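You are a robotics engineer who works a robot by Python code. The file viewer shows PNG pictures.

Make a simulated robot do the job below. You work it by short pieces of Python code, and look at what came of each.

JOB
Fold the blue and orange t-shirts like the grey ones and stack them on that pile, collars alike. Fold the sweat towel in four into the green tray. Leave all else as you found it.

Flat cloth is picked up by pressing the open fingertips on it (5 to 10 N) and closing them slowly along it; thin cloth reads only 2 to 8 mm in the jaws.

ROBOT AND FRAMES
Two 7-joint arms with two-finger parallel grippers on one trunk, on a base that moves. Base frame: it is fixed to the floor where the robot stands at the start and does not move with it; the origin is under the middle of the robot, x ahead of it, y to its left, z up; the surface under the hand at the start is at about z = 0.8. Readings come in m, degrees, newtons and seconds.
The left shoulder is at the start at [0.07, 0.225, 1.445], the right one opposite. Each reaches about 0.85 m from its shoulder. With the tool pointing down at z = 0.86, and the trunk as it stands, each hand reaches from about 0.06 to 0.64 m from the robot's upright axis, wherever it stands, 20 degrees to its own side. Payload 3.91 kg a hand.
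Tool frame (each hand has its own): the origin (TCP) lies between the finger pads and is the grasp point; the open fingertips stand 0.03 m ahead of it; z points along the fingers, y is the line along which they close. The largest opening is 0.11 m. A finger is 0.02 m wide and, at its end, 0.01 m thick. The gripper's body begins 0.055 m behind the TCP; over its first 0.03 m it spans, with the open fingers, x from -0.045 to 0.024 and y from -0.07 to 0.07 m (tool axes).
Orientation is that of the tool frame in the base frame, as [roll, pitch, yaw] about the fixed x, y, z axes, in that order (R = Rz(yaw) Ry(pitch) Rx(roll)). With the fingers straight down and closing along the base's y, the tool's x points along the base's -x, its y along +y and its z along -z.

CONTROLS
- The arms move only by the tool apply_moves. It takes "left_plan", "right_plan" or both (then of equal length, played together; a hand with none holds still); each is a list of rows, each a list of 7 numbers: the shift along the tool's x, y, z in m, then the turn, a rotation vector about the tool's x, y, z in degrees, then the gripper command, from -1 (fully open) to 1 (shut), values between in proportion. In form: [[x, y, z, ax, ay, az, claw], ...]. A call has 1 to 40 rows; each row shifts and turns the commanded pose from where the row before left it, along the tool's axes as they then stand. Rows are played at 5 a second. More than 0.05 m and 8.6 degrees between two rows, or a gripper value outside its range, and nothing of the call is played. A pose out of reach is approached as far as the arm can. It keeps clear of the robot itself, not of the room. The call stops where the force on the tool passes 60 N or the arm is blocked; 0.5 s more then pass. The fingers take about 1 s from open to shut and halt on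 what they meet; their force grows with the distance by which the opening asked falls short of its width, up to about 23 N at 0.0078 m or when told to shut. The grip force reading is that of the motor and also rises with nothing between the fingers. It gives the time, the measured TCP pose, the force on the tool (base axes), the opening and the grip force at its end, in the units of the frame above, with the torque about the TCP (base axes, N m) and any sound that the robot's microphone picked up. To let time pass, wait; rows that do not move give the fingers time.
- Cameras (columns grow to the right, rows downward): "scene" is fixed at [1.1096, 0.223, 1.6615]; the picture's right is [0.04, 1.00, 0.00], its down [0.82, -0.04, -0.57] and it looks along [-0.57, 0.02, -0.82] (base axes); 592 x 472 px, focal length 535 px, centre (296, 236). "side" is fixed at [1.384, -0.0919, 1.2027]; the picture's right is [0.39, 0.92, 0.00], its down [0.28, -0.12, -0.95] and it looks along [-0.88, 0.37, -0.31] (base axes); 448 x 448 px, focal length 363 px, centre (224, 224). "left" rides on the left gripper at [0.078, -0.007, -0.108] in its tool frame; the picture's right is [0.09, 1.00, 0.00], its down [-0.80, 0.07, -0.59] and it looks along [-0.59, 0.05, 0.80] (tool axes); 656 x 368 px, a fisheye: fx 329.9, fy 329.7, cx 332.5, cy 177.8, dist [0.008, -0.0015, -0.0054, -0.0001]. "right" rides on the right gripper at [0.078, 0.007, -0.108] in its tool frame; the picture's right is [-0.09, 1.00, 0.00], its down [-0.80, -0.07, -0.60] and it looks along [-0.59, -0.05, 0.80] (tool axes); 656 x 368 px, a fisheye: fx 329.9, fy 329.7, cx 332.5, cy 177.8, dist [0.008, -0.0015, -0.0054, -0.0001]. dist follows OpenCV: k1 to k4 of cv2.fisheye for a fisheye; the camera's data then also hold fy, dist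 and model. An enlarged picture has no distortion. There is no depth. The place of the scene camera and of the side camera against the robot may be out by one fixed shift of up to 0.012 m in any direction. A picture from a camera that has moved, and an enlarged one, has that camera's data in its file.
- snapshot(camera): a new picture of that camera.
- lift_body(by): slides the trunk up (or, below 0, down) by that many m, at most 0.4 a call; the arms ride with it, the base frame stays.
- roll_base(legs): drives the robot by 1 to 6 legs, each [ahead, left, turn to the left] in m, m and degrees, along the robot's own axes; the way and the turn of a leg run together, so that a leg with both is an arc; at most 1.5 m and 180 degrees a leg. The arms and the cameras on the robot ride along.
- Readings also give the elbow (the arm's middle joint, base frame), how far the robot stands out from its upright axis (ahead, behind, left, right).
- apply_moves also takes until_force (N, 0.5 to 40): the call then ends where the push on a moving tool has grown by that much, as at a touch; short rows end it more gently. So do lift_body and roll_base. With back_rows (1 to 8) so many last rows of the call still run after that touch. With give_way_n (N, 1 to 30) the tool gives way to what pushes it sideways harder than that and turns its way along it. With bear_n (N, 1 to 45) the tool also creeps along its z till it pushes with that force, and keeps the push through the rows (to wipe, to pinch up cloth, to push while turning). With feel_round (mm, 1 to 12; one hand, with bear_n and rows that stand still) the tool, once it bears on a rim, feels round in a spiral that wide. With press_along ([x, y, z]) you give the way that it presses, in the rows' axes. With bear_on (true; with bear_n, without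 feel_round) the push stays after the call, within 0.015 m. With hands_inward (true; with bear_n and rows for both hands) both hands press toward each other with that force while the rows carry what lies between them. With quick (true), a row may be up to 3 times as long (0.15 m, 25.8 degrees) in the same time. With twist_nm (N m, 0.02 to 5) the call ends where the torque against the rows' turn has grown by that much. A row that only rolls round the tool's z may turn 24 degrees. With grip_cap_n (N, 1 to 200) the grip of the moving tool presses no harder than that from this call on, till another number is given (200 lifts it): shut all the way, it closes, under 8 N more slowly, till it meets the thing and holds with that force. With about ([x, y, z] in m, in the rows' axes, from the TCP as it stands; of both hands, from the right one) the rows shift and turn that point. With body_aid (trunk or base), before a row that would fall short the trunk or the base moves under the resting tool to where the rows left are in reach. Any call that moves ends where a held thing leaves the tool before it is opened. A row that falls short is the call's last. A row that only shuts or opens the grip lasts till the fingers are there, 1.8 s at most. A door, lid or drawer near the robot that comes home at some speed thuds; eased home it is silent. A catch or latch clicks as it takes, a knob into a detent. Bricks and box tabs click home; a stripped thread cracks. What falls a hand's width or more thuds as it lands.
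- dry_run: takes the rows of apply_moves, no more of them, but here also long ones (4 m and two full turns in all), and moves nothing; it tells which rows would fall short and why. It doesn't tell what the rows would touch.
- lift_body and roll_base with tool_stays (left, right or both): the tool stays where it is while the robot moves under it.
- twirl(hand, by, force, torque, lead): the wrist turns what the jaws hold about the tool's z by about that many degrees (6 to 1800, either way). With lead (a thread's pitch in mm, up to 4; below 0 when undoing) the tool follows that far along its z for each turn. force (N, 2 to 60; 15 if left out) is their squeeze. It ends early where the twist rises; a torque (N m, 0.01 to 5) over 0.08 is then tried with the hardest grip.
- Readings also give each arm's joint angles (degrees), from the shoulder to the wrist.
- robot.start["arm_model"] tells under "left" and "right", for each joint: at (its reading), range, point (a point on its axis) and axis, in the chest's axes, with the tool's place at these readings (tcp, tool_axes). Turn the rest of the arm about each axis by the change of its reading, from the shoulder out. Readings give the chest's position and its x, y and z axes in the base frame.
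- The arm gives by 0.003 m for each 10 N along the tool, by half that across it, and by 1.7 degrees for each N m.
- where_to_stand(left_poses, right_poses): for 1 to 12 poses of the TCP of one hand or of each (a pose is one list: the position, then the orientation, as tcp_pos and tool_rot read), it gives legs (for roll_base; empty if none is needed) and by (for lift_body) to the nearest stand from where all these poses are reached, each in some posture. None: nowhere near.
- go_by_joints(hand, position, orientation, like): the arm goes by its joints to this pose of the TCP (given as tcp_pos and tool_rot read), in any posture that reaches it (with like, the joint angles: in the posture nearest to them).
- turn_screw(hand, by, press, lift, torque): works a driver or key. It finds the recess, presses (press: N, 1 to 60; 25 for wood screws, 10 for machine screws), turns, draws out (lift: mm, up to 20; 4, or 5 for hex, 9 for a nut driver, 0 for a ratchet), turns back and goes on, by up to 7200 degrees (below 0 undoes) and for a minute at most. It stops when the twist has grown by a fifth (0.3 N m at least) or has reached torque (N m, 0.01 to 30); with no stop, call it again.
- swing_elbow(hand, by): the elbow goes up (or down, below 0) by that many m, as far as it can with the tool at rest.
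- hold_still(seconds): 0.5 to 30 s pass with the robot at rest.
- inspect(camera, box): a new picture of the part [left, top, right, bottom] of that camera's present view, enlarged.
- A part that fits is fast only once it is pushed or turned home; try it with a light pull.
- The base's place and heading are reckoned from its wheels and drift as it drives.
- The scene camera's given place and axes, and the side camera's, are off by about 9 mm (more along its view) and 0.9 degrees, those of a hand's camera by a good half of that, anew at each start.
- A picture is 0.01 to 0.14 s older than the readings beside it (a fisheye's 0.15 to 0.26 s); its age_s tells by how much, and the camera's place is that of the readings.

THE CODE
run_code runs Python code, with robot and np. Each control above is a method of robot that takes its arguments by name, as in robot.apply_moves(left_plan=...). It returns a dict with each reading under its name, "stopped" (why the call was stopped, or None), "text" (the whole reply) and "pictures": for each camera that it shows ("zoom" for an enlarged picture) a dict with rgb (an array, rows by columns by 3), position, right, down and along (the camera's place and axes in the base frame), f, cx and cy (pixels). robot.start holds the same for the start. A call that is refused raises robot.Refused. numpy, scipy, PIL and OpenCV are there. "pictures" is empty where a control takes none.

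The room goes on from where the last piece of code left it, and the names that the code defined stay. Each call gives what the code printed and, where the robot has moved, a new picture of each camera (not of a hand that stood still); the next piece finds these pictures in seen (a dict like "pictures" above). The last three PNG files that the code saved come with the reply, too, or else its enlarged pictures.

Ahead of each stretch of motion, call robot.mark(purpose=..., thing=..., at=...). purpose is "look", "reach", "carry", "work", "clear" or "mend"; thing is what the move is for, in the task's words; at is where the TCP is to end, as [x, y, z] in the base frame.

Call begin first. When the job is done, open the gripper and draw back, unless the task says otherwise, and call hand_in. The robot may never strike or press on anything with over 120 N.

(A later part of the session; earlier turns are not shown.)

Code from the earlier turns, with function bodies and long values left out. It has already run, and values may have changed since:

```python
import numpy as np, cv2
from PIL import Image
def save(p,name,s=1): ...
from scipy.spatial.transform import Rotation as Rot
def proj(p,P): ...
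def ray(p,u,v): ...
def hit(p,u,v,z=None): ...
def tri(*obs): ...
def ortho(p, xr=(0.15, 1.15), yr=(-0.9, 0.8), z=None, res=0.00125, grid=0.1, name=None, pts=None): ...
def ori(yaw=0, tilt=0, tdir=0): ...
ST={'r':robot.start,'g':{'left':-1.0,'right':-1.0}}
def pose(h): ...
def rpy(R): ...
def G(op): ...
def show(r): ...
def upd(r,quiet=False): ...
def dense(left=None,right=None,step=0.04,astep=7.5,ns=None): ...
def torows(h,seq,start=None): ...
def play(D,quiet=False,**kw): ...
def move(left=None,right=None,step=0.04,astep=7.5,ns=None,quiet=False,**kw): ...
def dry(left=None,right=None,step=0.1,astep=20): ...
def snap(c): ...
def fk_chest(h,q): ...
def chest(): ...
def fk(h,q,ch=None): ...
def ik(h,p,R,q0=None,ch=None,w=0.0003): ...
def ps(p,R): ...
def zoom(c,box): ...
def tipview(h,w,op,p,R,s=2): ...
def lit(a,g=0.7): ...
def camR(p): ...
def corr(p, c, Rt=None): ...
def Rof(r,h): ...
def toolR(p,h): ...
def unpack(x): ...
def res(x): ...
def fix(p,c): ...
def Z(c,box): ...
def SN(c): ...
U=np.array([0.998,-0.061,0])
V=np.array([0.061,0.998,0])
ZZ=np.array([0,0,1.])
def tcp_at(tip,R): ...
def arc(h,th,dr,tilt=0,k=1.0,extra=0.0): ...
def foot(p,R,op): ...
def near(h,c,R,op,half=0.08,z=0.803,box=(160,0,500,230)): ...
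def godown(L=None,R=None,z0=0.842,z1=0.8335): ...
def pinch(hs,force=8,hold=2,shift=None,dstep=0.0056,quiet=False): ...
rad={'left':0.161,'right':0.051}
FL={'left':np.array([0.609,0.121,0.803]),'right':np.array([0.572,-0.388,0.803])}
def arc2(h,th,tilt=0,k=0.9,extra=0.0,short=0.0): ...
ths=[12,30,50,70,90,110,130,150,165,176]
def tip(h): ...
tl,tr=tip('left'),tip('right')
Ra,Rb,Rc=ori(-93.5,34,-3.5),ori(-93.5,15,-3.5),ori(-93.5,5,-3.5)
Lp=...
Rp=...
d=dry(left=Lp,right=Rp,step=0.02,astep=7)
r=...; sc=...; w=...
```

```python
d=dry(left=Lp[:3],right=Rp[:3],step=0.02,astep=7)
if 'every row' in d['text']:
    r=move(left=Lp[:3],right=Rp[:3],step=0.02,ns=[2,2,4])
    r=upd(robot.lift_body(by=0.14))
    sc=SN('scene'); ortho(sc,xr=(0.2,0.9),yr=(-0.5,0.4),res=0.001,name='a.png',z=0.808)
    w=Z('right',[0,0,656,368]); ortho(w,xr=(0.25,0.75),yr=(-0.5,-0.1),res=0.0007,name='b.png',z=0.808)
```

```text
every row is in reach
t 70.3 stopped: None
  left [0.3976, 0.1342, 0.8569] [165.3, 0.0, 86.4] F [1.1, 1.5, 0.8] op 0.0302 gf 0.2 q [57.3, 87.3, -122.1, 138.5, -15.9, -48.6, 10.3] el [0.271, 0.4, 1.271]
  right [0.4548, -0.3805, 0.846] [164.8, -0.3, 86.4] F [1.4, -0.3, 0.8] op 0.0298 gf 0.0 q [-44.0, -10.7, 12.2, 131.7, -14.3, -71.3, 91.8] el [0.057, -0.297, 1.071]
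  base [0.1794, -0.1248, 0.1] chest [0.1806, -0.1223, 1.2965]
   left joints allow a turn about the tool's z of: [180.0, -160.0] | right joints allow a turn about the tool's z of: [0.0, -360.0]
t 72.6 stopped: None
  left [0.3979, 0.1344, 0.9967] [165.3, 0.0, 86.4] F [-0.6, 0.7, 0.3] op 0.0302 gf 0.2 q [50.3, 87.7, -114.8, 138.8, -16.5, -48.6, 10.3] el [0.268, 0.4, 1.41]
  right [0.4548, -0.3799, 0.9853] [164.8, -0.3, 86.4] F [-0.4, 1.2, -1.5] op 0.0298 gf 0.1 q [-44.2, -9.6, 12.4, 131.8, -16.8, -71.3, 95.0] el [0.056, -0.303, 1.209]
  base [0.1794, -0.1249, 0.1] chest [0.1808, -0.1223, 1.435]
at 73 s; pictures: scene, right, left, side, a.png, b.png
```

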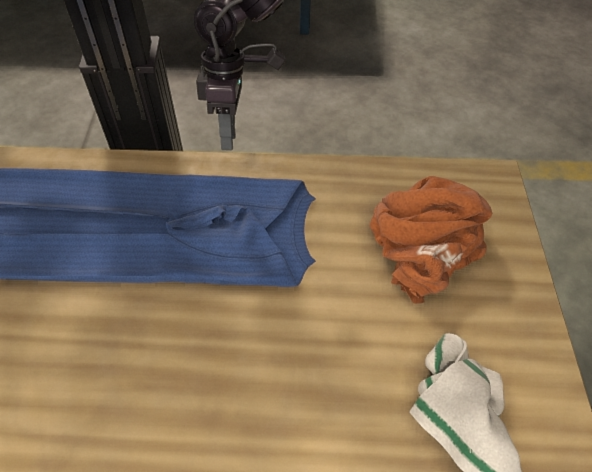

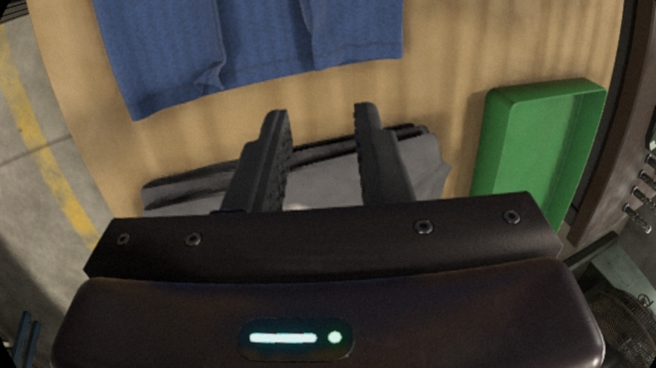

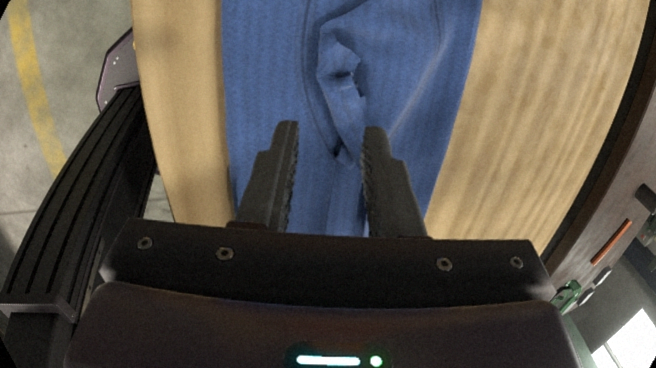

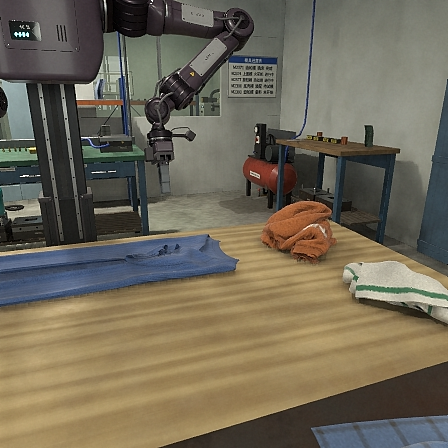

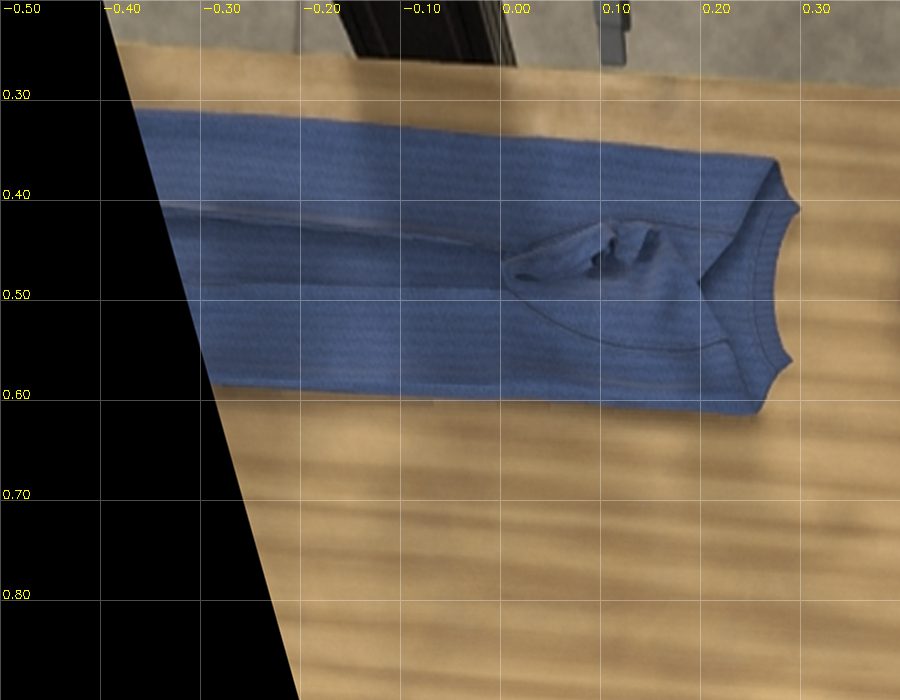

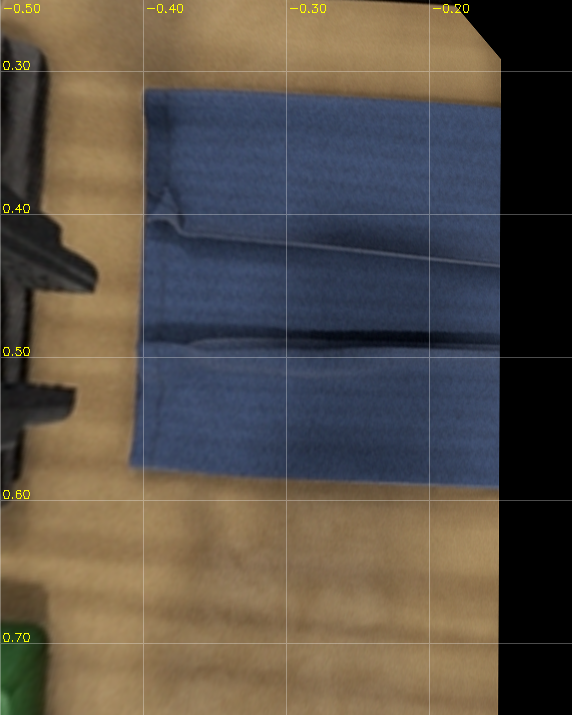

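```python
a=Z('left',[250,0,430,180]); b=Z('side',[110,210,250,300]); c=Z('scene',[150,170,320,300])
Image.fromarray(lit(np.hstack([a['rgb'],cv2.resize(b['rgb'],(656,656))]))).save('a.png'); Image.fromarray(lit(cv2.resize(c['rgb'],None,fx=1.6,fy=1.6))).save('b.png')
```

```text
at 73 s; pictures: a.png, b.png
```

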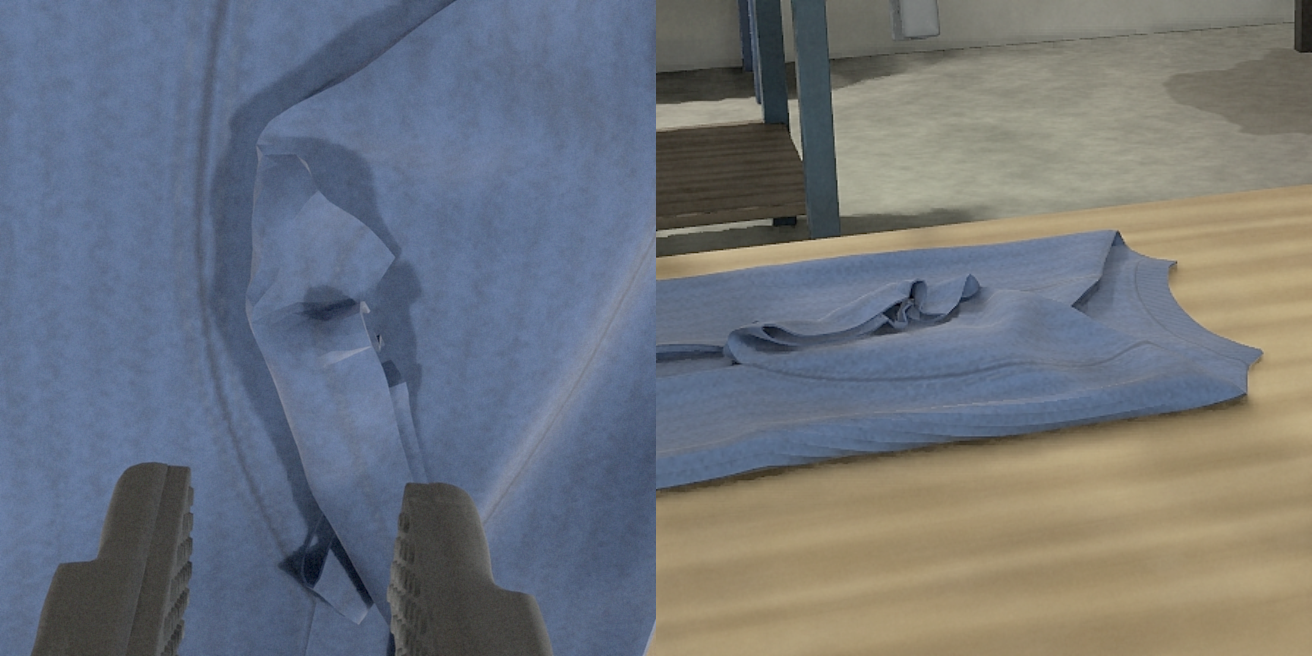

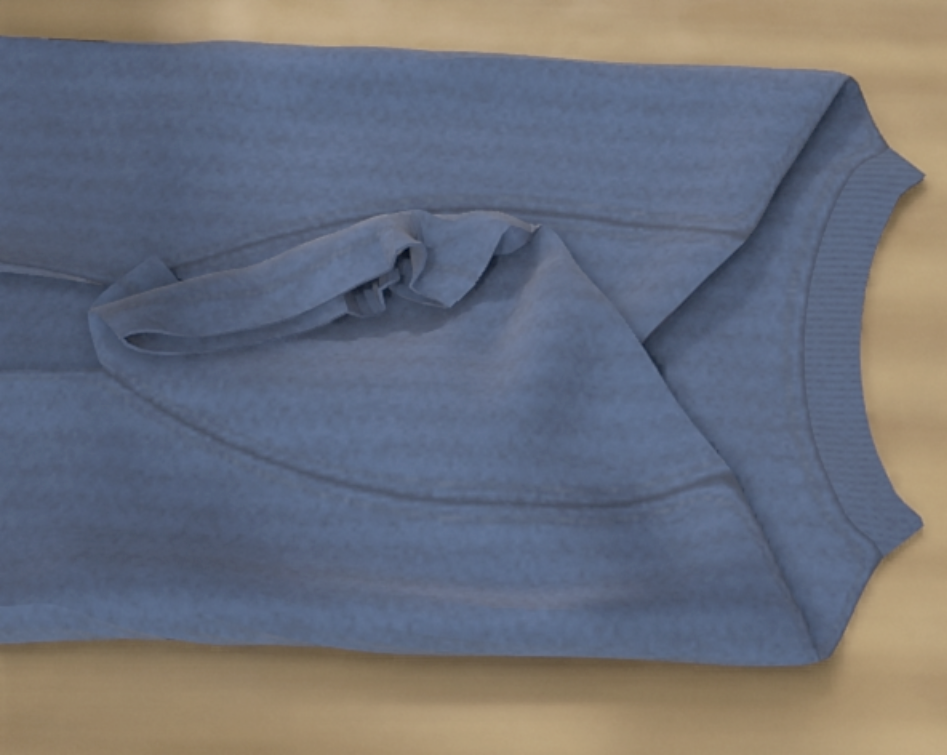

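```python
k=448/656
print(tri((c,410/1.6,212/1.6),(b,(916-656)*k,282*k),(a,250,308)))
print(tri((c,538/1.6,226/1.6),(b,(972-656)*k,275*k),(a,258,148)))
print(tri((c,452/1.6,306/1.6),(a,398,255)))
print(tri((c,127/1.6,338/1.6),(b,(750-656)*k,335*k)))
print(tri((c,848/1.6,76/1.6),(b,(1116-656)*k,232*k)))
print(tri((c,924/1.6,178/1.6),(b,(1177-656)*k,262*k)))
```

```text
(array([0.433 , 0.1194, 0.8252]), [0.005148816556233145, 0.005400413926913687, 0.0022037087994725667])
(array([0.4355, 0.1592, 0.8228]), [0.003625647914551124, 0.0026923032511802433, 0.0018851568086758097])
(array([0.4737, 0.1301, 0.8211]), [0.0003798296767138656, 0.0003798296767139041])
(array([0.4919, 0.0194, 0.8317]), [0.0013545206742307985, 0.0013545206742307542])
(array([0.3656, 0.2761, 0.8141]), [0.00194187720372516, 0.001941877203725184])
(array([0.4068, 0.303 , 0.8031]), [0.002050419515724657, 0.002050419515724739])
at 73 s; pictures: none, as the robot has not moved
```

```python
def leg(x,y,hd):
    x0,y0,h0=ST['r']['robot x, y, heading']; a=np.radians(h0); d=np.array([x-x0,y-y0])
    d=np.array([[np.cos(a),np.sin(a)],[-np.sin(a),np.cos(a)]])@d; t=np.radians(hd-h0)
    if abs(t)>1e-3:
        Vm=np.array([[np.sin(t),-(1-np.cos(t))],[1-np.cos(t),np.sin(t)]])/t; d=np.linalg.solve(Vm,d)
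    return [float(d[0]),float(d[1]),float(hd-h0)]
def chest_at(x,y,hd,z): return np.array([x+0.004,y,z]),Rot.from_euler('z',hd,degrees=True).as_matrix()
qL=[70,40,-110,80,-60,0,30]; qR=[0,0,-20,90,0,-90,0]
for zc in(1.435,1.36):
  for b,pts in(((0.03,-0.17,-25),[((0.547,-0.372,0.835),(0.345,-0.364,0.835),0),((0.553,-0.25,0.99),(0.351,-0.24,0.99),0)]),((0.054,0.22,-25),[((0.577,0.14,0.99),(0.375,0.15,0.99),15),((0.585,0.25,0.85),(0.383,0.26,0.85),35)])):
    for a_,b_,t in pts:
        R=ori(-3.5,t,-93.5); ch=chest_at(*b,zc)
        print(zc,ik('left',np.array(a_),R,qL,ch),ik('right',np.array(b_),R,qR,ch))
```

```text
1.435 (array([ 45.4, -14.9, -17.6,   7.9,  -4.5, -54.9,  48. ]), 0.001, 0.2, array([ 0.352, -0.163,  1.247])) (array([ -3.1,   0.4, -31.1,  78.1,   5. , -75.4,   4.8]), 0.0, 0.0, array([ 0.003, -0.396,  1.135]))
1.435 (array([ 66.2,  28.7, -87.4,  73.6, -75.1, -17.1, 153.6]), 0.0, 0.0, array([0.468, 0.013, 1.327])) (array([   2.1,   -1. ,  -51.8,   98. ,    6.2, -100.2,   24.1]), 0.0, 0.0, array([ 0.029, -0.395,  1.136]))
1.435 (array([ 58.9,  39.9, -80.3,  82.7, -62.4, -13.4, 145.5]), 0.0, 0.0, array([0.477, 0.466, 1.314])) (array([  13.7,    0.1,  -65.5,   91.6,    4.9, -107.8,   37.4]), 0.0, 0.0, array([ 0.102, -0.031,  1.146]))
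1.435 (array([ 31.6,  45.8, -67.4,  62.2, -37.7,  11.9, 111. ]), 0.0, 0.0, array([0.41 , 0.525, 1.251])) (array([ 18.8, -21. , -85.3,  45.5,  -1.1, -90.4,  60.2]), 0.0318, 8.6, array([0.157, 0.063, 1.178]))
1.36 (array([ 57.7,  -5.9, -70.8,  20.4, -64. , -29.5, 125.2]), 0.0, 0.0, array([ 0.398, -0.148,  1.209])) (array([ -5. ,   2.9, -32. ,  93.3,   3.7, -87.7,   7. ]), 0.0, 0.0, array([-0.011, -0.404,  1.06 ]))
1.36 (array([ 76.3,  31.8, -89.8,  82.6, -81.5, -10.4, 161.5]), 0.0, 0.0, array([0.482, 0.023, 1.299])) (array([   4. ,   -3.4,  -50.8,  106.7,    2.8, -112.1,   26.8]), 0.0, 0.0, array([ 0.044, -0.387,  1.063]))
1.36 (array([ 68.9,  43.5, -82.3,  91.4, -69.3,  -9. , 154.6]), 0.0, 0.0, array([0.49 , 0.477, 1.281])) (array([  12.8,    0.5,  -61.8,  102.9,    0. , -113. ,   38.7]), 0.0117, 5.2, array([ 0.098, -0.032,  1.07 ]))
1.36 (array([ 41.2,  57.9, -77.5,  80.6, -35.7,  10.7, 124.2]), 0.0, 0.0, array([0.423, 0.565, 1.232])) (array([  20.4,  -21. ,  -83.9,   55.2,    0.7, -103.8,   56.7]), 0.0188, 5.0, array([0.164, 0.06 , 1.106]))
at 73 s; pictures: none, as the robot has not moved
```

```python
robot.mark(purpose='reach',thing='blue t-shirt, hem',at=[0.547,-0.378,0.84])
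lg=leg(0.055,-0.21,-25); print(lg)
r=upd(robot.roll_base(legs=[lg]))
RL=ori(176.5); RR=ori(-3.5)
Lp=[((0.50,-0.17,0.96),ori(-150),G(0.04)),((0.547,-0.378,0.885),ori(-183.5),G(0.04))]
Rp=[((0.31,-0.46,0.95),ori(-60),G(0.04)),((0.345,-0.371,0.885),RR,G(0.04))]
d=dry(left=Lp+[((0.547,-0.378,0.835),)],right=Rp+[((0.345,-0.371,0.835),)],step=0.04,astep=7.5)
```

```text
[-0.1039574595903397, -0.11080180901135857, -25.1]
t 75.2 stopped: None
  left [0.3634, -0.0675, 0.9964] [165.3, 0.1, 61.3] F [0.1, 0.1, 1.3] op 0.0302 gf 0.1 q [50.3, 87.7, -114.8, 138.7, -16.4, -48.6, 10.2] el [0.357, 0.227, 1.41]
  right [0.1968, -0.5574, 0.9856] [165.0, 0.0, 61.2] F [-0.5, 0.4, 0.4] op 0.0298 gf 0.1 q [-44.0, -6.6, 12.6, 131.6, -21.4, -71.2, 101.7] el [-0.141, -0.333, 1.208]
  base [0.0565, -0.2089, -25.1] chest [0.0585, -0.2072, 1.4356]
every row is in reach
at 75 s; pictures: scene, right, left, side
```

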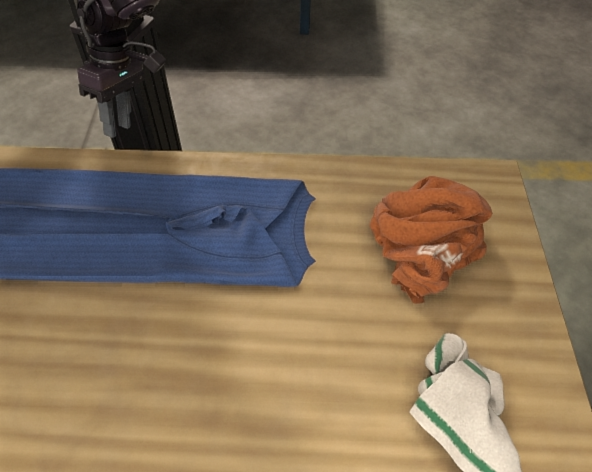

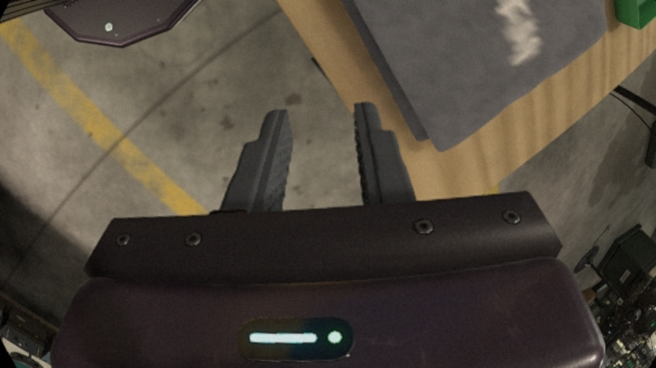

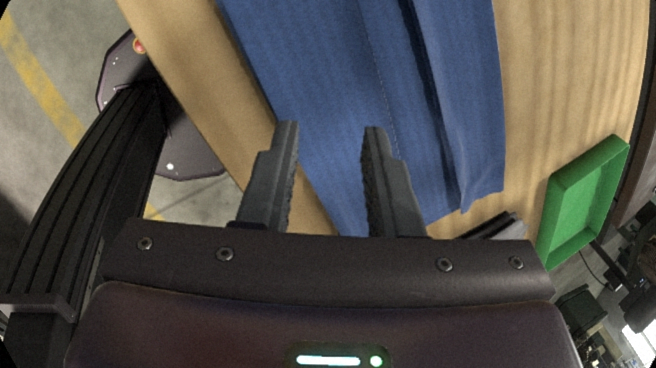

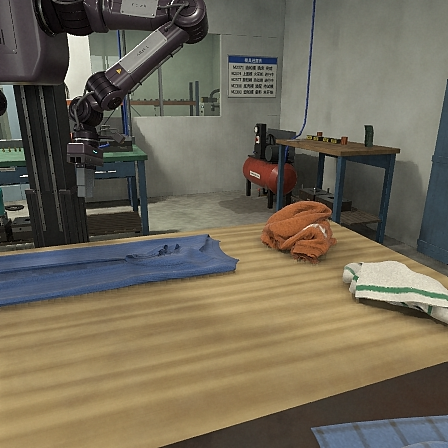

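```python
ZP3=Z('right',[320,0,640,200])
RL=ori(-183.5)
r=move(left=Lp,right=Rp)
Image.fromarray(lit(np.hstack([near('right',(0.345,-0.371,0.83),RR,0.04,z=0.808),near('left',(0.547,-0.378,0.83),RL,0.04,z=0.808)]))).save('a.png')
```

```text
t 79.8 stopped: None
  left [0.545, -0.3792, 0.8849] [-179.7, 0.0, -3.3] F [0.2, 0.9, 0.8] op 0.0399 gf 0.0 q [64.5, 3.7, -107.7, 45.2, -58.9, -5.6, -24.0] el [0.456, -0.15, 1.301]
  right [0.343, -0.3727, 0.886] [179.9, 0.1, 176.6] F [0.3, -0.4, 0.2] op 0.0389 gf 0.1 q [0.4, 8.4, -35.4, 88.9, -49.8, -80.7, 63.3] el [0.024, -0.48, 1.137]
  base [0.0562, -0.2091, -25.2] chest [0.0583, -0.2118, 1.4351]
   left joints allow a turn about the tool's z of: [170.0, -310.0] | right joints allow a turn about the tool's z of: [210.0, -330.0]
at 80 s; pictures: scene, right, left, side, a.png
```

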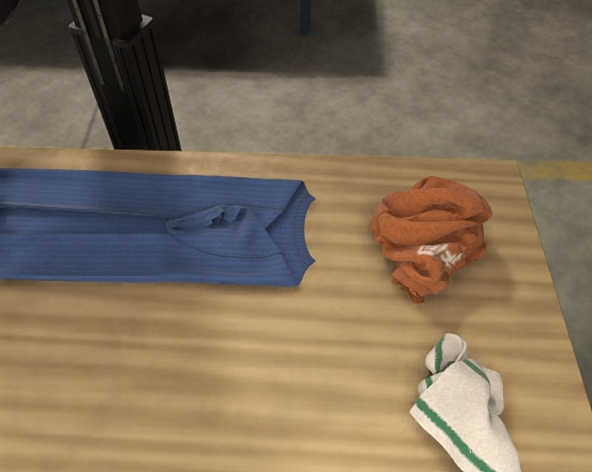

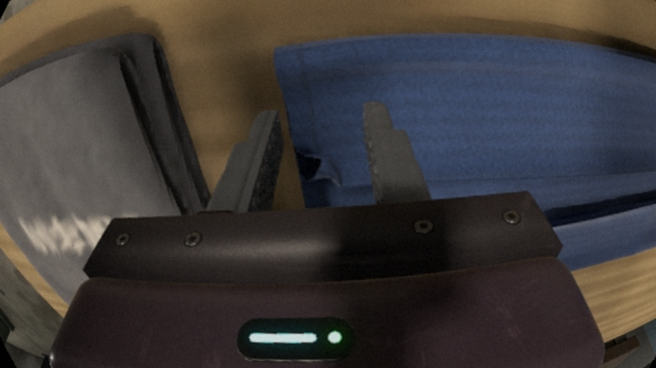

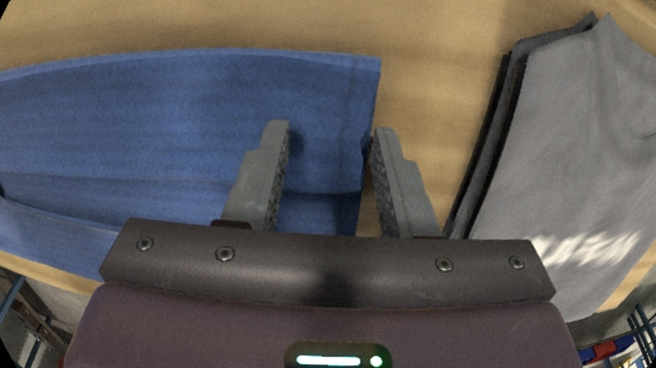

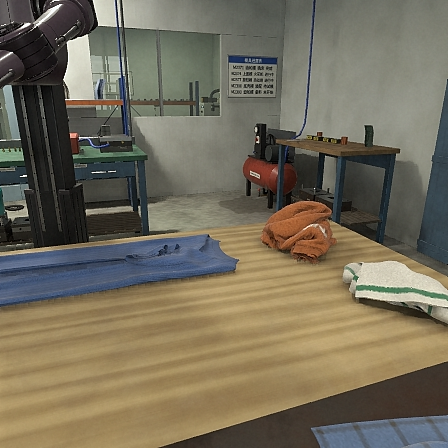

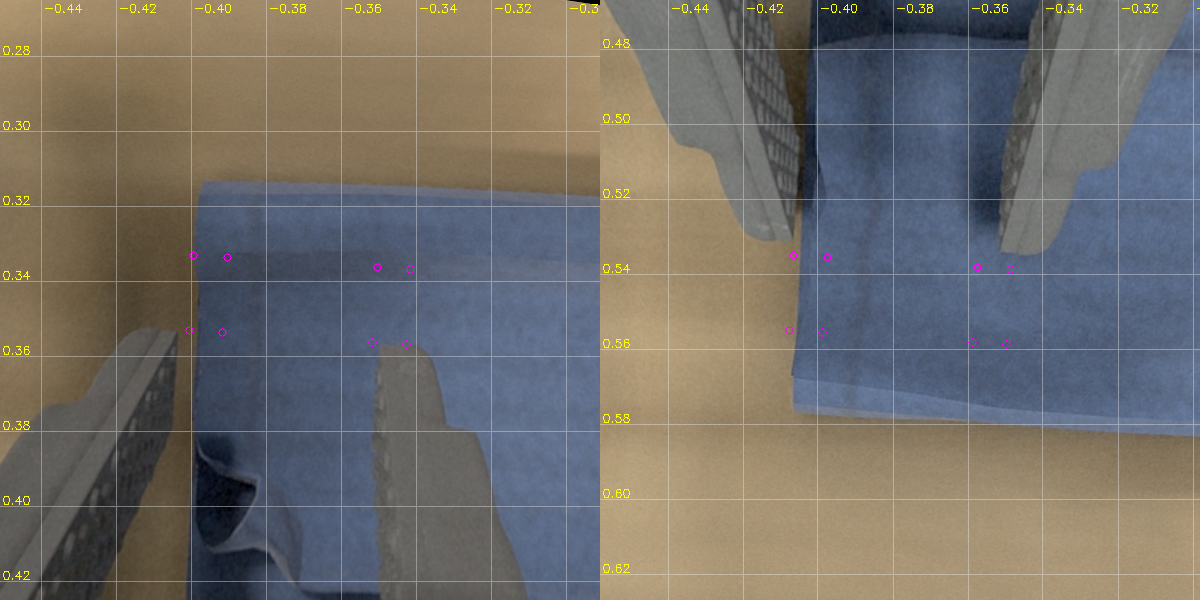

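```python
ZP4=Z('right',[0,0,260,260]); ZP5=Z('left',[420,0,656,260])
r=godown(L=((0.547,-0.374),RL,0.042),R=((0.344,-0.367),RR,0.042),z0=0.846,z1=0.837); show(r)
robot.mark(purpose='work',thing='pinch blue t-shirt at the hem',at=[0.548,-0.353,0.835])
def pinch(hs,force=8,hold=2,shift=None,dstep=0.0056,quiet=False):
    pl={}; n=int(max(round((1-ST['g'][h])*0.055/dstep) for h in hs))
    for h in hs:
        g0=ST['g'][h]; op=(1-g0)*0.055; R=pose(h)[1]
        d=np.zeros(3) if shift is None or h not in shift else R.T@np.asarray(shift[h],float)*op/2/n
        d=[float(d[0]),float(d[1]),0.0]
        rows=[[0,0,0,0,0,0,g0]]*hold+[[0,0,0,0,0,0,(float(g0+(1-g0)*(k+1)/n) if k<n-1 else 1.0)] for k in range(n)]+[[0,0,0,0,0,0,1.0]]*4
        rows=[list(x) for x in rows]
        for k in range(n): rows[hold+k+1][:3]=d     # the fingers lag the arm by about a row
        rows[hold][0]=1e-4
        pl[h+'_plan']=rows
    r=robot.apply_moves(**pl,bear_n=force)
    for h in hs: ST['g'][h]=1.0
    return upd(r,quiet)
r=pinch(['left','right'],shift={'left':V,'right':V},hold=3)
def jaws(name='a.png'):
    a=zoom('right',[220,10,440,230]);b=zoom('left',[220,10,440,230])
    Image.fromarray(lit(np.hstack([a['rgb'],b['rgb']]))).save(name)
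jaws()
```

```text
t 82.4 stopped: None
  left [0.5463, -0.3746, 0.8378] [179.8, -0.1, -3.9] F [0.1, 1.8, 1.6] op 0.042 gf 0.1 q [58.6, -2.6, -110.9, 30.2, -53.3, -1.2, -30.3] el [0.427, -0.173, 1.274]
  right [0.3438, -0.3672, 0.8371] [179.9, 0.1, 176.6] F [1.6, 0.3, 2.9] op 0.0418 gf 0.0 q [6.1, 11.3, -45.8, 79.4, -40.1, -71.0, 62.4] el [0.043, -0.503, 1.141]
  base [0.0562, -0.2091, -25.2] chest [0.0582, -0.2121, 1.4351]
   left joints allow a turn about the tool's z of: [170.0, -310.0] | right joints allow a turn about the tool's z of: [170.0, -330.0]
t 86.2 stopped: None
  left [0.5472, -0.3551, 0.8341] [179.6, 0.0, -3.9] F [0.0, -1.1, 8.5] op 0.0055 gf 2.4 q [58.7, 2.2, -110.1, 36.2, -52.3, -2.9, -30.0] el [0.439, -0.15, 1.274]
  right [0.3459, -0.3463, 0.8357] [-179.9, 0.2, 176.4] F [1.1, -3.9, 7.1] op 0.0088 gf 8.0 q [6.9, 9.5, -48.8, 77.8, -37.3, -71.4, 62.7] el [0.051, -0.495, 1.141]
  base [0.0562, -0.2091, -25.1] chest [0.0567, -0.212, 1.4352]
   left joints allow a turn about the tool's z of: [170.0, -320.0] | right joints allow a turn about the tool's z of: [160.0, -330.0]
at 86 s; pictures: scene, right, left, side, a.png
```

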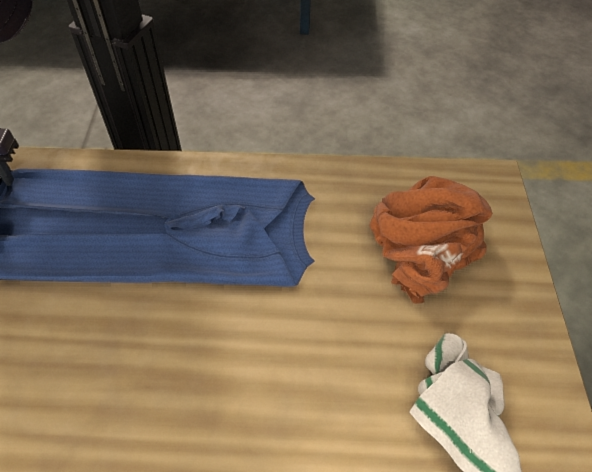

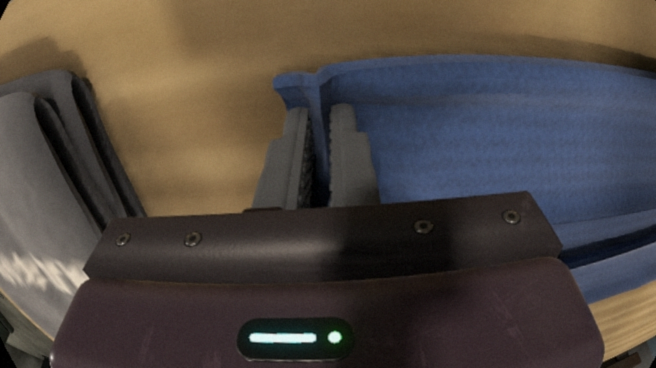

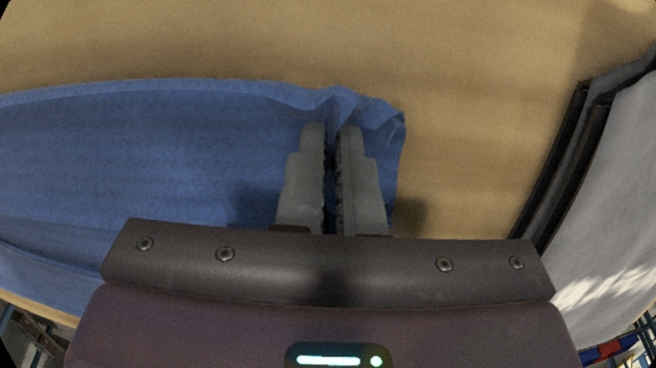

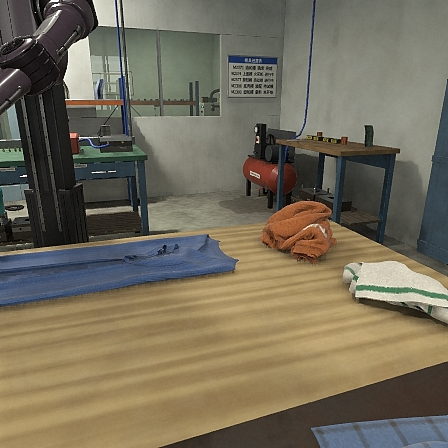

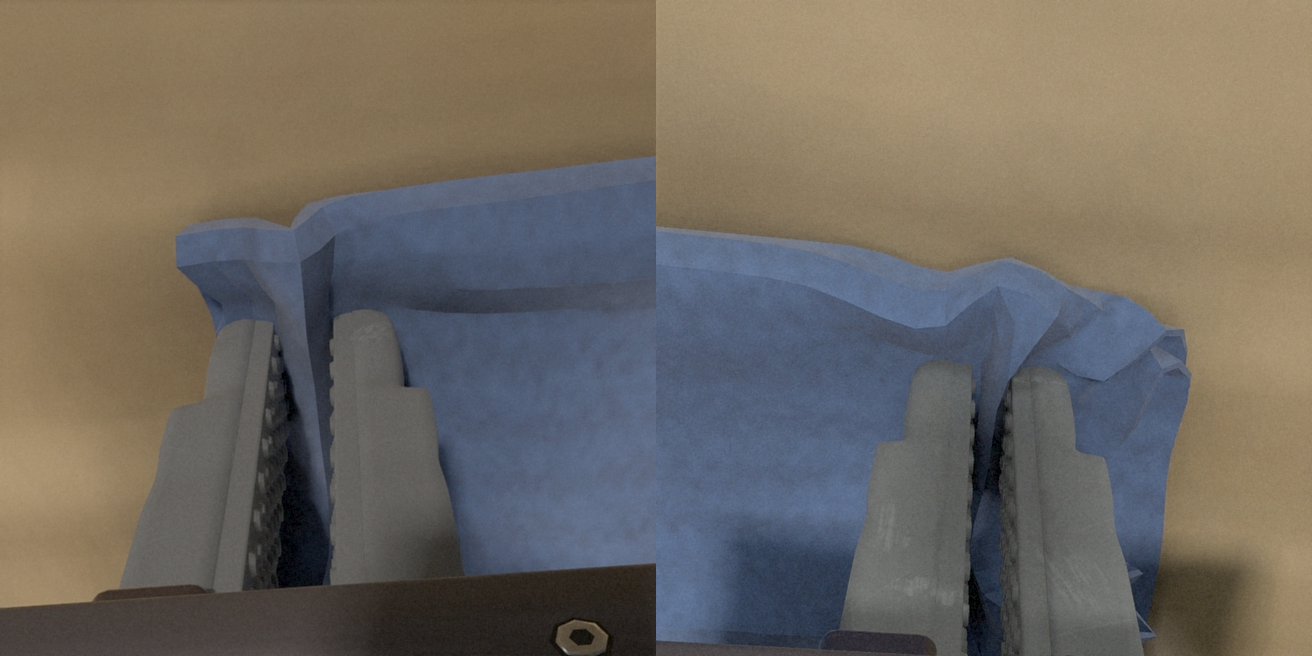

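```python
robot.mark(purpose='work',thing='fold blue t-shirt in half, hem to collar',at=[0.585,0.22,0.86])
pl,_=pose('left'); pr,_=pose('right'); PL0,PR0=pl.copy(),pr.copy()
r=move(left=[(pl+ZZ*0.002,RL,1.0)],right=[(pr+ZZ*0.002,RR,1.0)],ns=[3])
if min(r['left_grasp_force'],r['right_grasp_force'])>15:
    r=move(left=[(pl+ZZ*0.04+V*0.012,)],right=[(pr+ZZ*0.04+V*0.012,)],step=0.014)
jaws()
```

```text
t 87.5 stopped: None
  left [0.5479, -0.3541, 0.8346] [179.8, 0.2, -3.4] F [0.4, -0.6, 4.2] op 0.0032 gf 23.3 q [58.8, 2.3, -110.0, 36.2, -52.7, -3.0, -29.6] el [0.439, -0.15, 1.274]
  right [0.3458, -0.3458, 0.8361] [180.0, 0.1, 176.4] F [1.9, -2.5, 4.3] op 0.0088 gf 8.6 q [6.8, 9.4, -48.6, 78.0, -37.4, -71.5, 62.7] el [0.05, -0.495, 1.141]
  base [0.0562, -0.2091, -25.1] chest [0.0576, -0.212, 1.4352]
   left joints allow a turn about the tool's z of: [170.0, -320.0] | right joints allow a turn about the tool's z of: [160.0, -330.0]
at 88 s; pictures: scene, side, a.png
```

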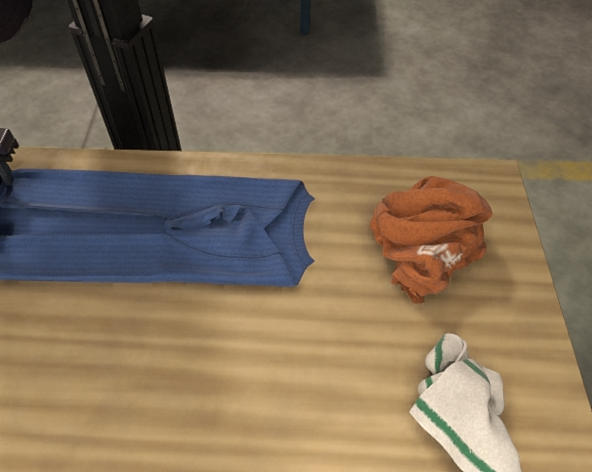

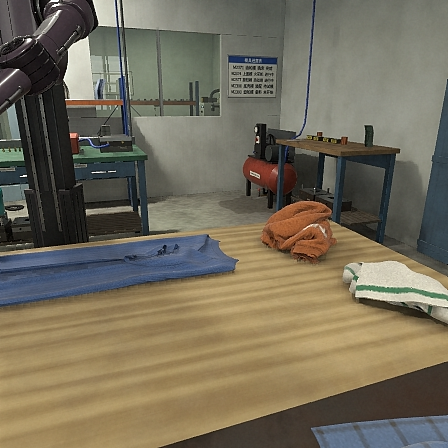

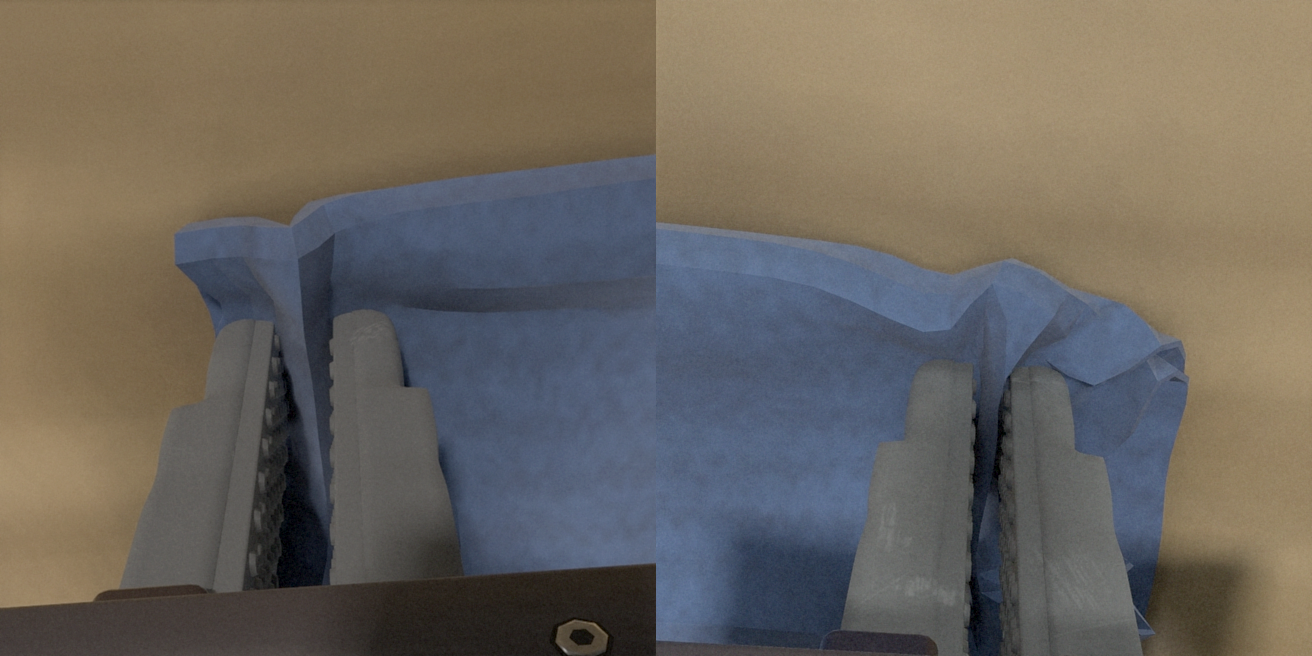

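```python
r=move(left=[(PL0+ZZ*0.045+V*0.014,)],right=[(PR0+ZZ*0.045+V*0.014,)],step=0.012)
a=zoom('right',[150,0,510,260]);b=zoom('left',[150,0,510,260])
Image.fromarray(lit(np.hstack([a['rgb'],b['rgb']]))).save('a.png')
```

```text
t 89.5 stopped: None
  left [0.5482, -0.3404, 0.8775] [180.0, 0.2, -3.4] F [0.3, 1.2, 0.8] op 0.0032 gf 23.3 q [63.9, 11.8, -107.0, 53.8, -57.2, -8.2, -24.6] el [0.47, -0.111, 1.299]
  right [0.3462, -0.3322, 0.8796] [180.0, 0.1, 176.4] F [0.7, -0.5, -0.8] op 0.0086 gf 7.9 q [2.4, 6.8, -43.0, 86.1, -42.4, -80.5, 63.4] el [0.036, -0.474, 1.137]
  base [0.0562, -0.2091, -25.2] chest [0.0585, -0.2116, 1.4351]
   left joints allow a turn about the tool's z of: [170.0, -330.0] | right joints allow a turn about the tool's z of: [200.0, -340.0]
at 90 s; pictures: scene, right, left, side, a.png
```

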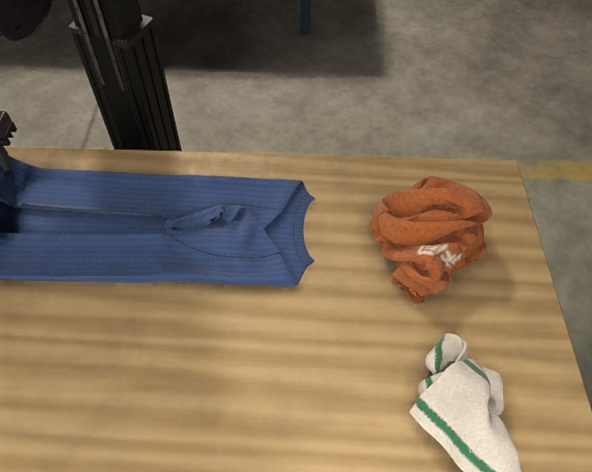

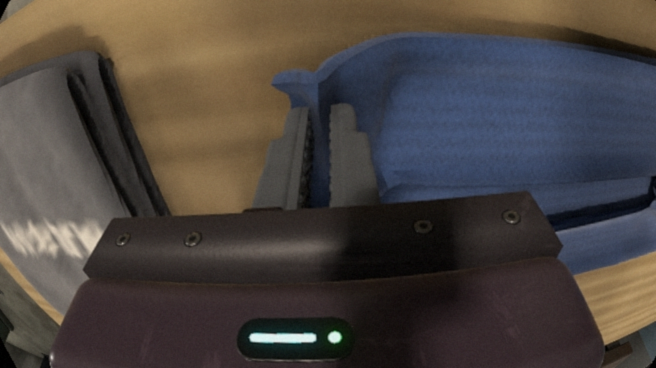

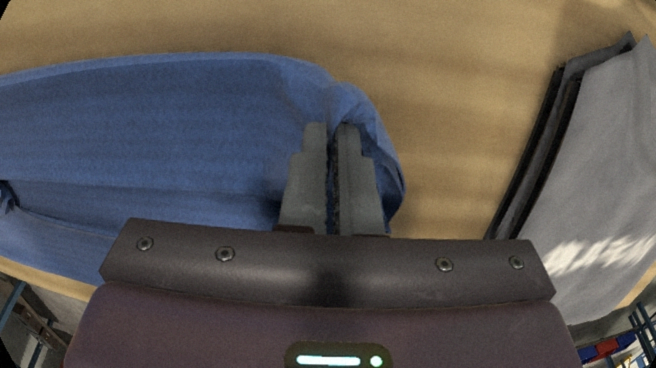

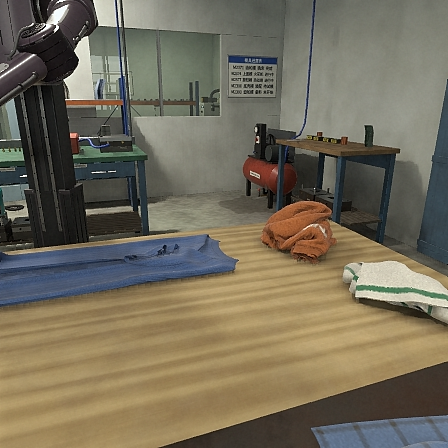

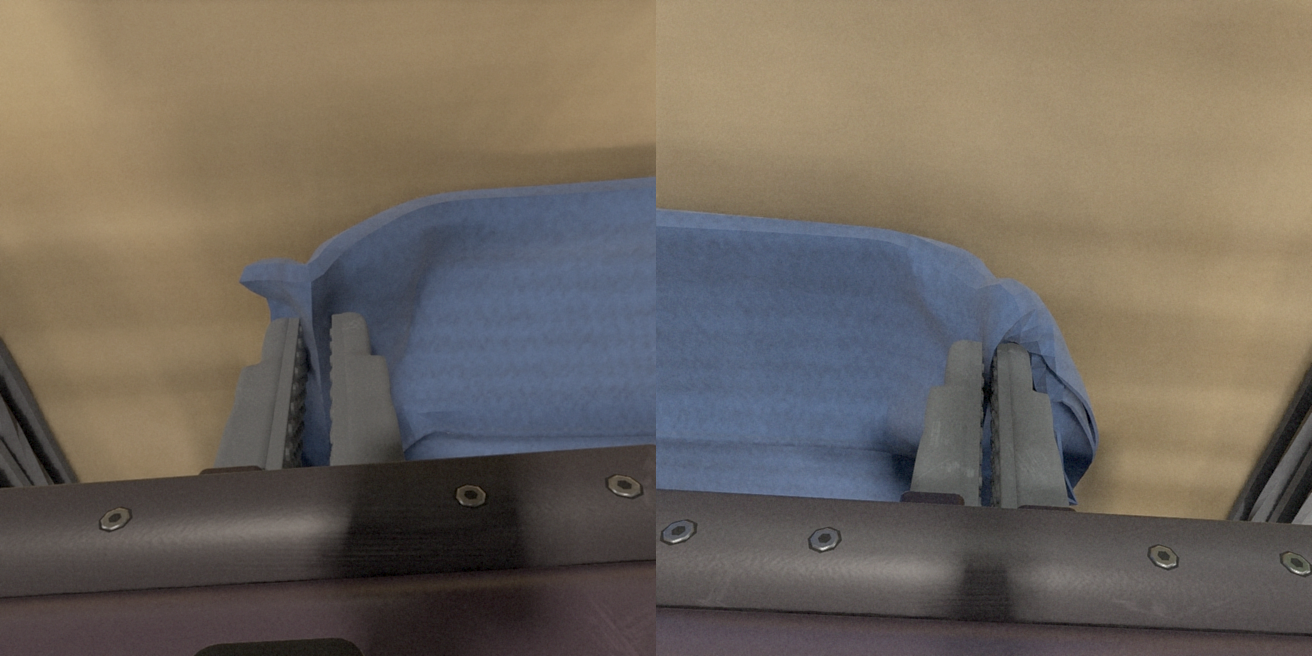

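```python
Lp=[(PL0+ZZ*0.10+V*0.05,RL),(PL0+ZZ*0.15+V*0.10,RL)]; Rp=[(PR0+ZZ*0.10+V*0.05,RR),(PR0+ZZ*0.15+V*0.10,RR)]
d=dry(left=Lp,right=Rp,step=0.025)
if 'every row' in d['text']:
    r=move(left=Lp,right=Rp,step=0.025)
    b=ST['r']['robot x, y, heading']
    if not r['stopped']: r=upd(robot.roll_base(legs=[leg(b[0]+0.056*0.4,b[1]+0.40,b[2])]))
sc=SN('scene'); ortho(sc,xr=(0.2,0.9),yr=(-0.5,0.4),res=0.001,name='a.png',z=0.808)
```

```text
every row is in reach
t 92.6 stopped: None
  left [0.5527, -0.2545, 0.9847] [-179.8, 0.1, -3.4] F [0.9, 0.6, -0.1] op 0.0032 gf 23.5 q [73.8, 35.8, -102.1, 87.1, -67.8, -12.2, -17.8] el [0.501, 0.0039, 1.36]
  right [0.3525, -0.2455, 0.9864] [-180.0, -0.2, 176.5] F [-0.1, -0.7, 0.0] op 0.0086 gf 8.2 q [-1.9, -3.3, -49.9, 98.2, -20.8, -100.2, 48.6] el [0.0371, -0.415, 1.137]
  base [0.0562, -0.2091, -25.1] chest [0.0587, -0.2096, 1.4355]
   left joints allow a turn about the tool's z of: [170.0, -200.0] | right joints allow a turn about the tool's z of: [190.0, -20.0]
t 95.5 stopped: None
  left [0.573, 0.1339, 0.9844] [-179.7, -0.4, -3.6] F [0.3, 0.8, 1.8] op 0.0032 gf 23.0 q [73.7, 35.7, -102.2, 87.3, -67.6, -12.7, -17.6] el [0.523, 0.396, 1.36]
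  right [0.3729, 0.144, 0.986] [179.9, -0.2, 176.2] F [0.1, 1.3, 0.4] op 0.0086 gf 7.6 q [-2.0, -3.2, -49.7, 98.3, -20.8, -100.2, 48.5] el [0.057, -0.021, 1.137]
  base [0.0744, 0.1834, -25.7] chest [0.0794, 0.1812, 1.4355]
at 96 s; pictures: scene, right, left, side, a.png
```

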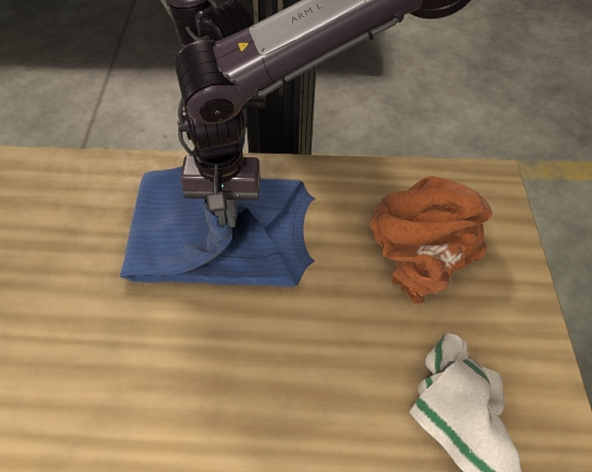

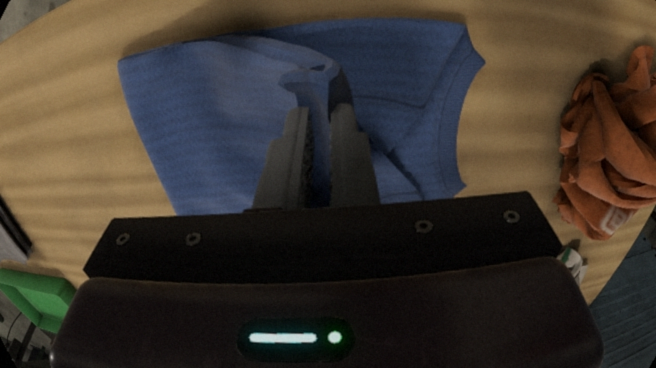

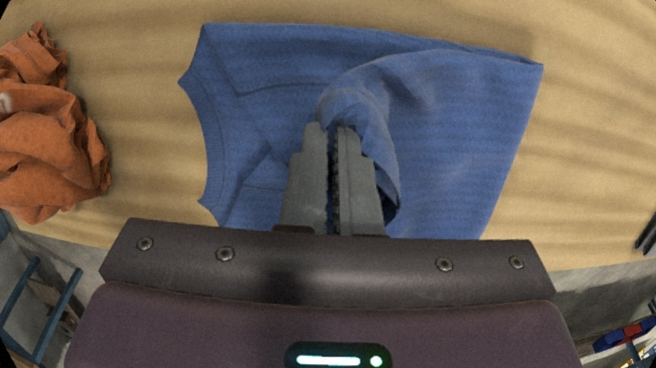

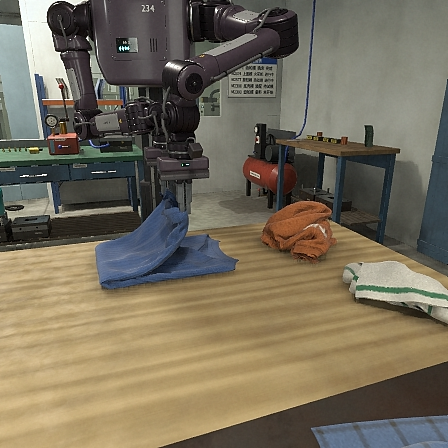

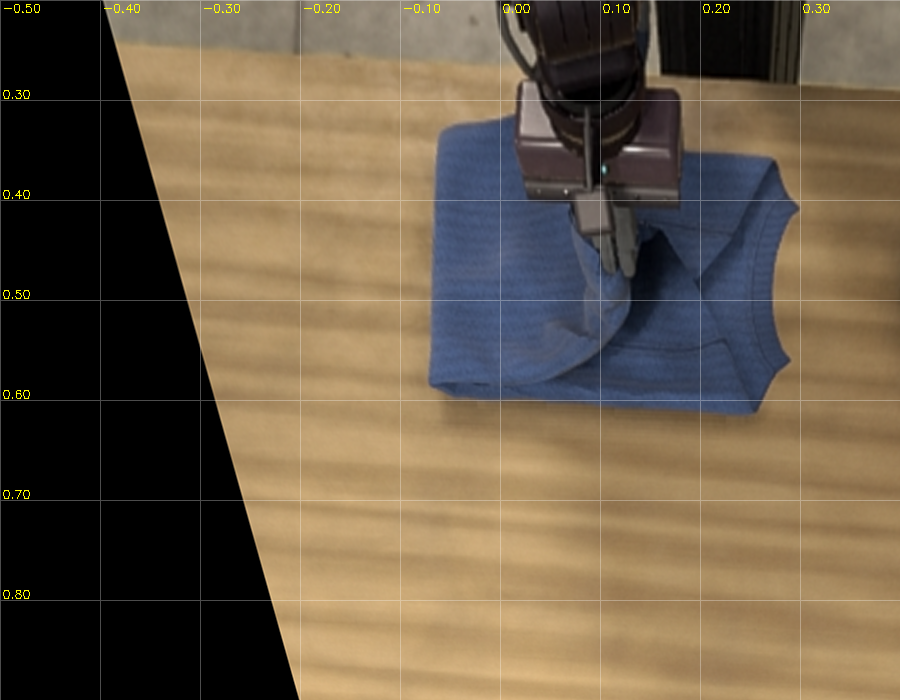

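```python
def hemw(P0_,yaw,s,h,t):
    R=ori(yaw,t,-93.5); tp=np.r_[P0_[:2],0.805]+np.array([0.056,0.9984,0])*s+ZZ*h
    return (tcp_at(tp,R),R)
Lp=[hemw(PL0,-183.5,*a) for a in((0.52,0.11,12),(0.548,0.06,24),(0.562,0.022,32))]
Rp=[hemw(PR0,-3.5,*a) for a in((0.52,0.11,10),(0.548,0.06,20),(0.562,0.022,26))]
print(Lp[-1][0],Rp[-1][0])
d=dry(left=Lp,right=Rp,step=0.02,astep=7)
if 'every row' in d['text']:
    r=move(left=Lp,right=Rp,step=0.02)
    a=Z('right',[60,0,560,260]);b=Z('left',[100,0,600,260])
    Image.fromarray(lit(np.hstack([a['rgb'],b['rgb']]))).save('a.png')
```

```text
[0.5796 0.2219 0.8524] [0.3782 0.2279 0.854 ]
right hand would fall short: row 4, 5, 6, 7, 8, 9, 10 (row 4: the arm would meet the robot's body; short by 0.008 m and 1.0 degrees; no clear posture reaches the last pose from here; it does with the base 0.0 m ahead and 0.1 to the left; it does with the tool turned by [20.0, -20.0, 9.0] degrees about the base axes; with body_aid the robot looks for a place from which the rows are in reach)
at 96 s; pictures: scene, side
```

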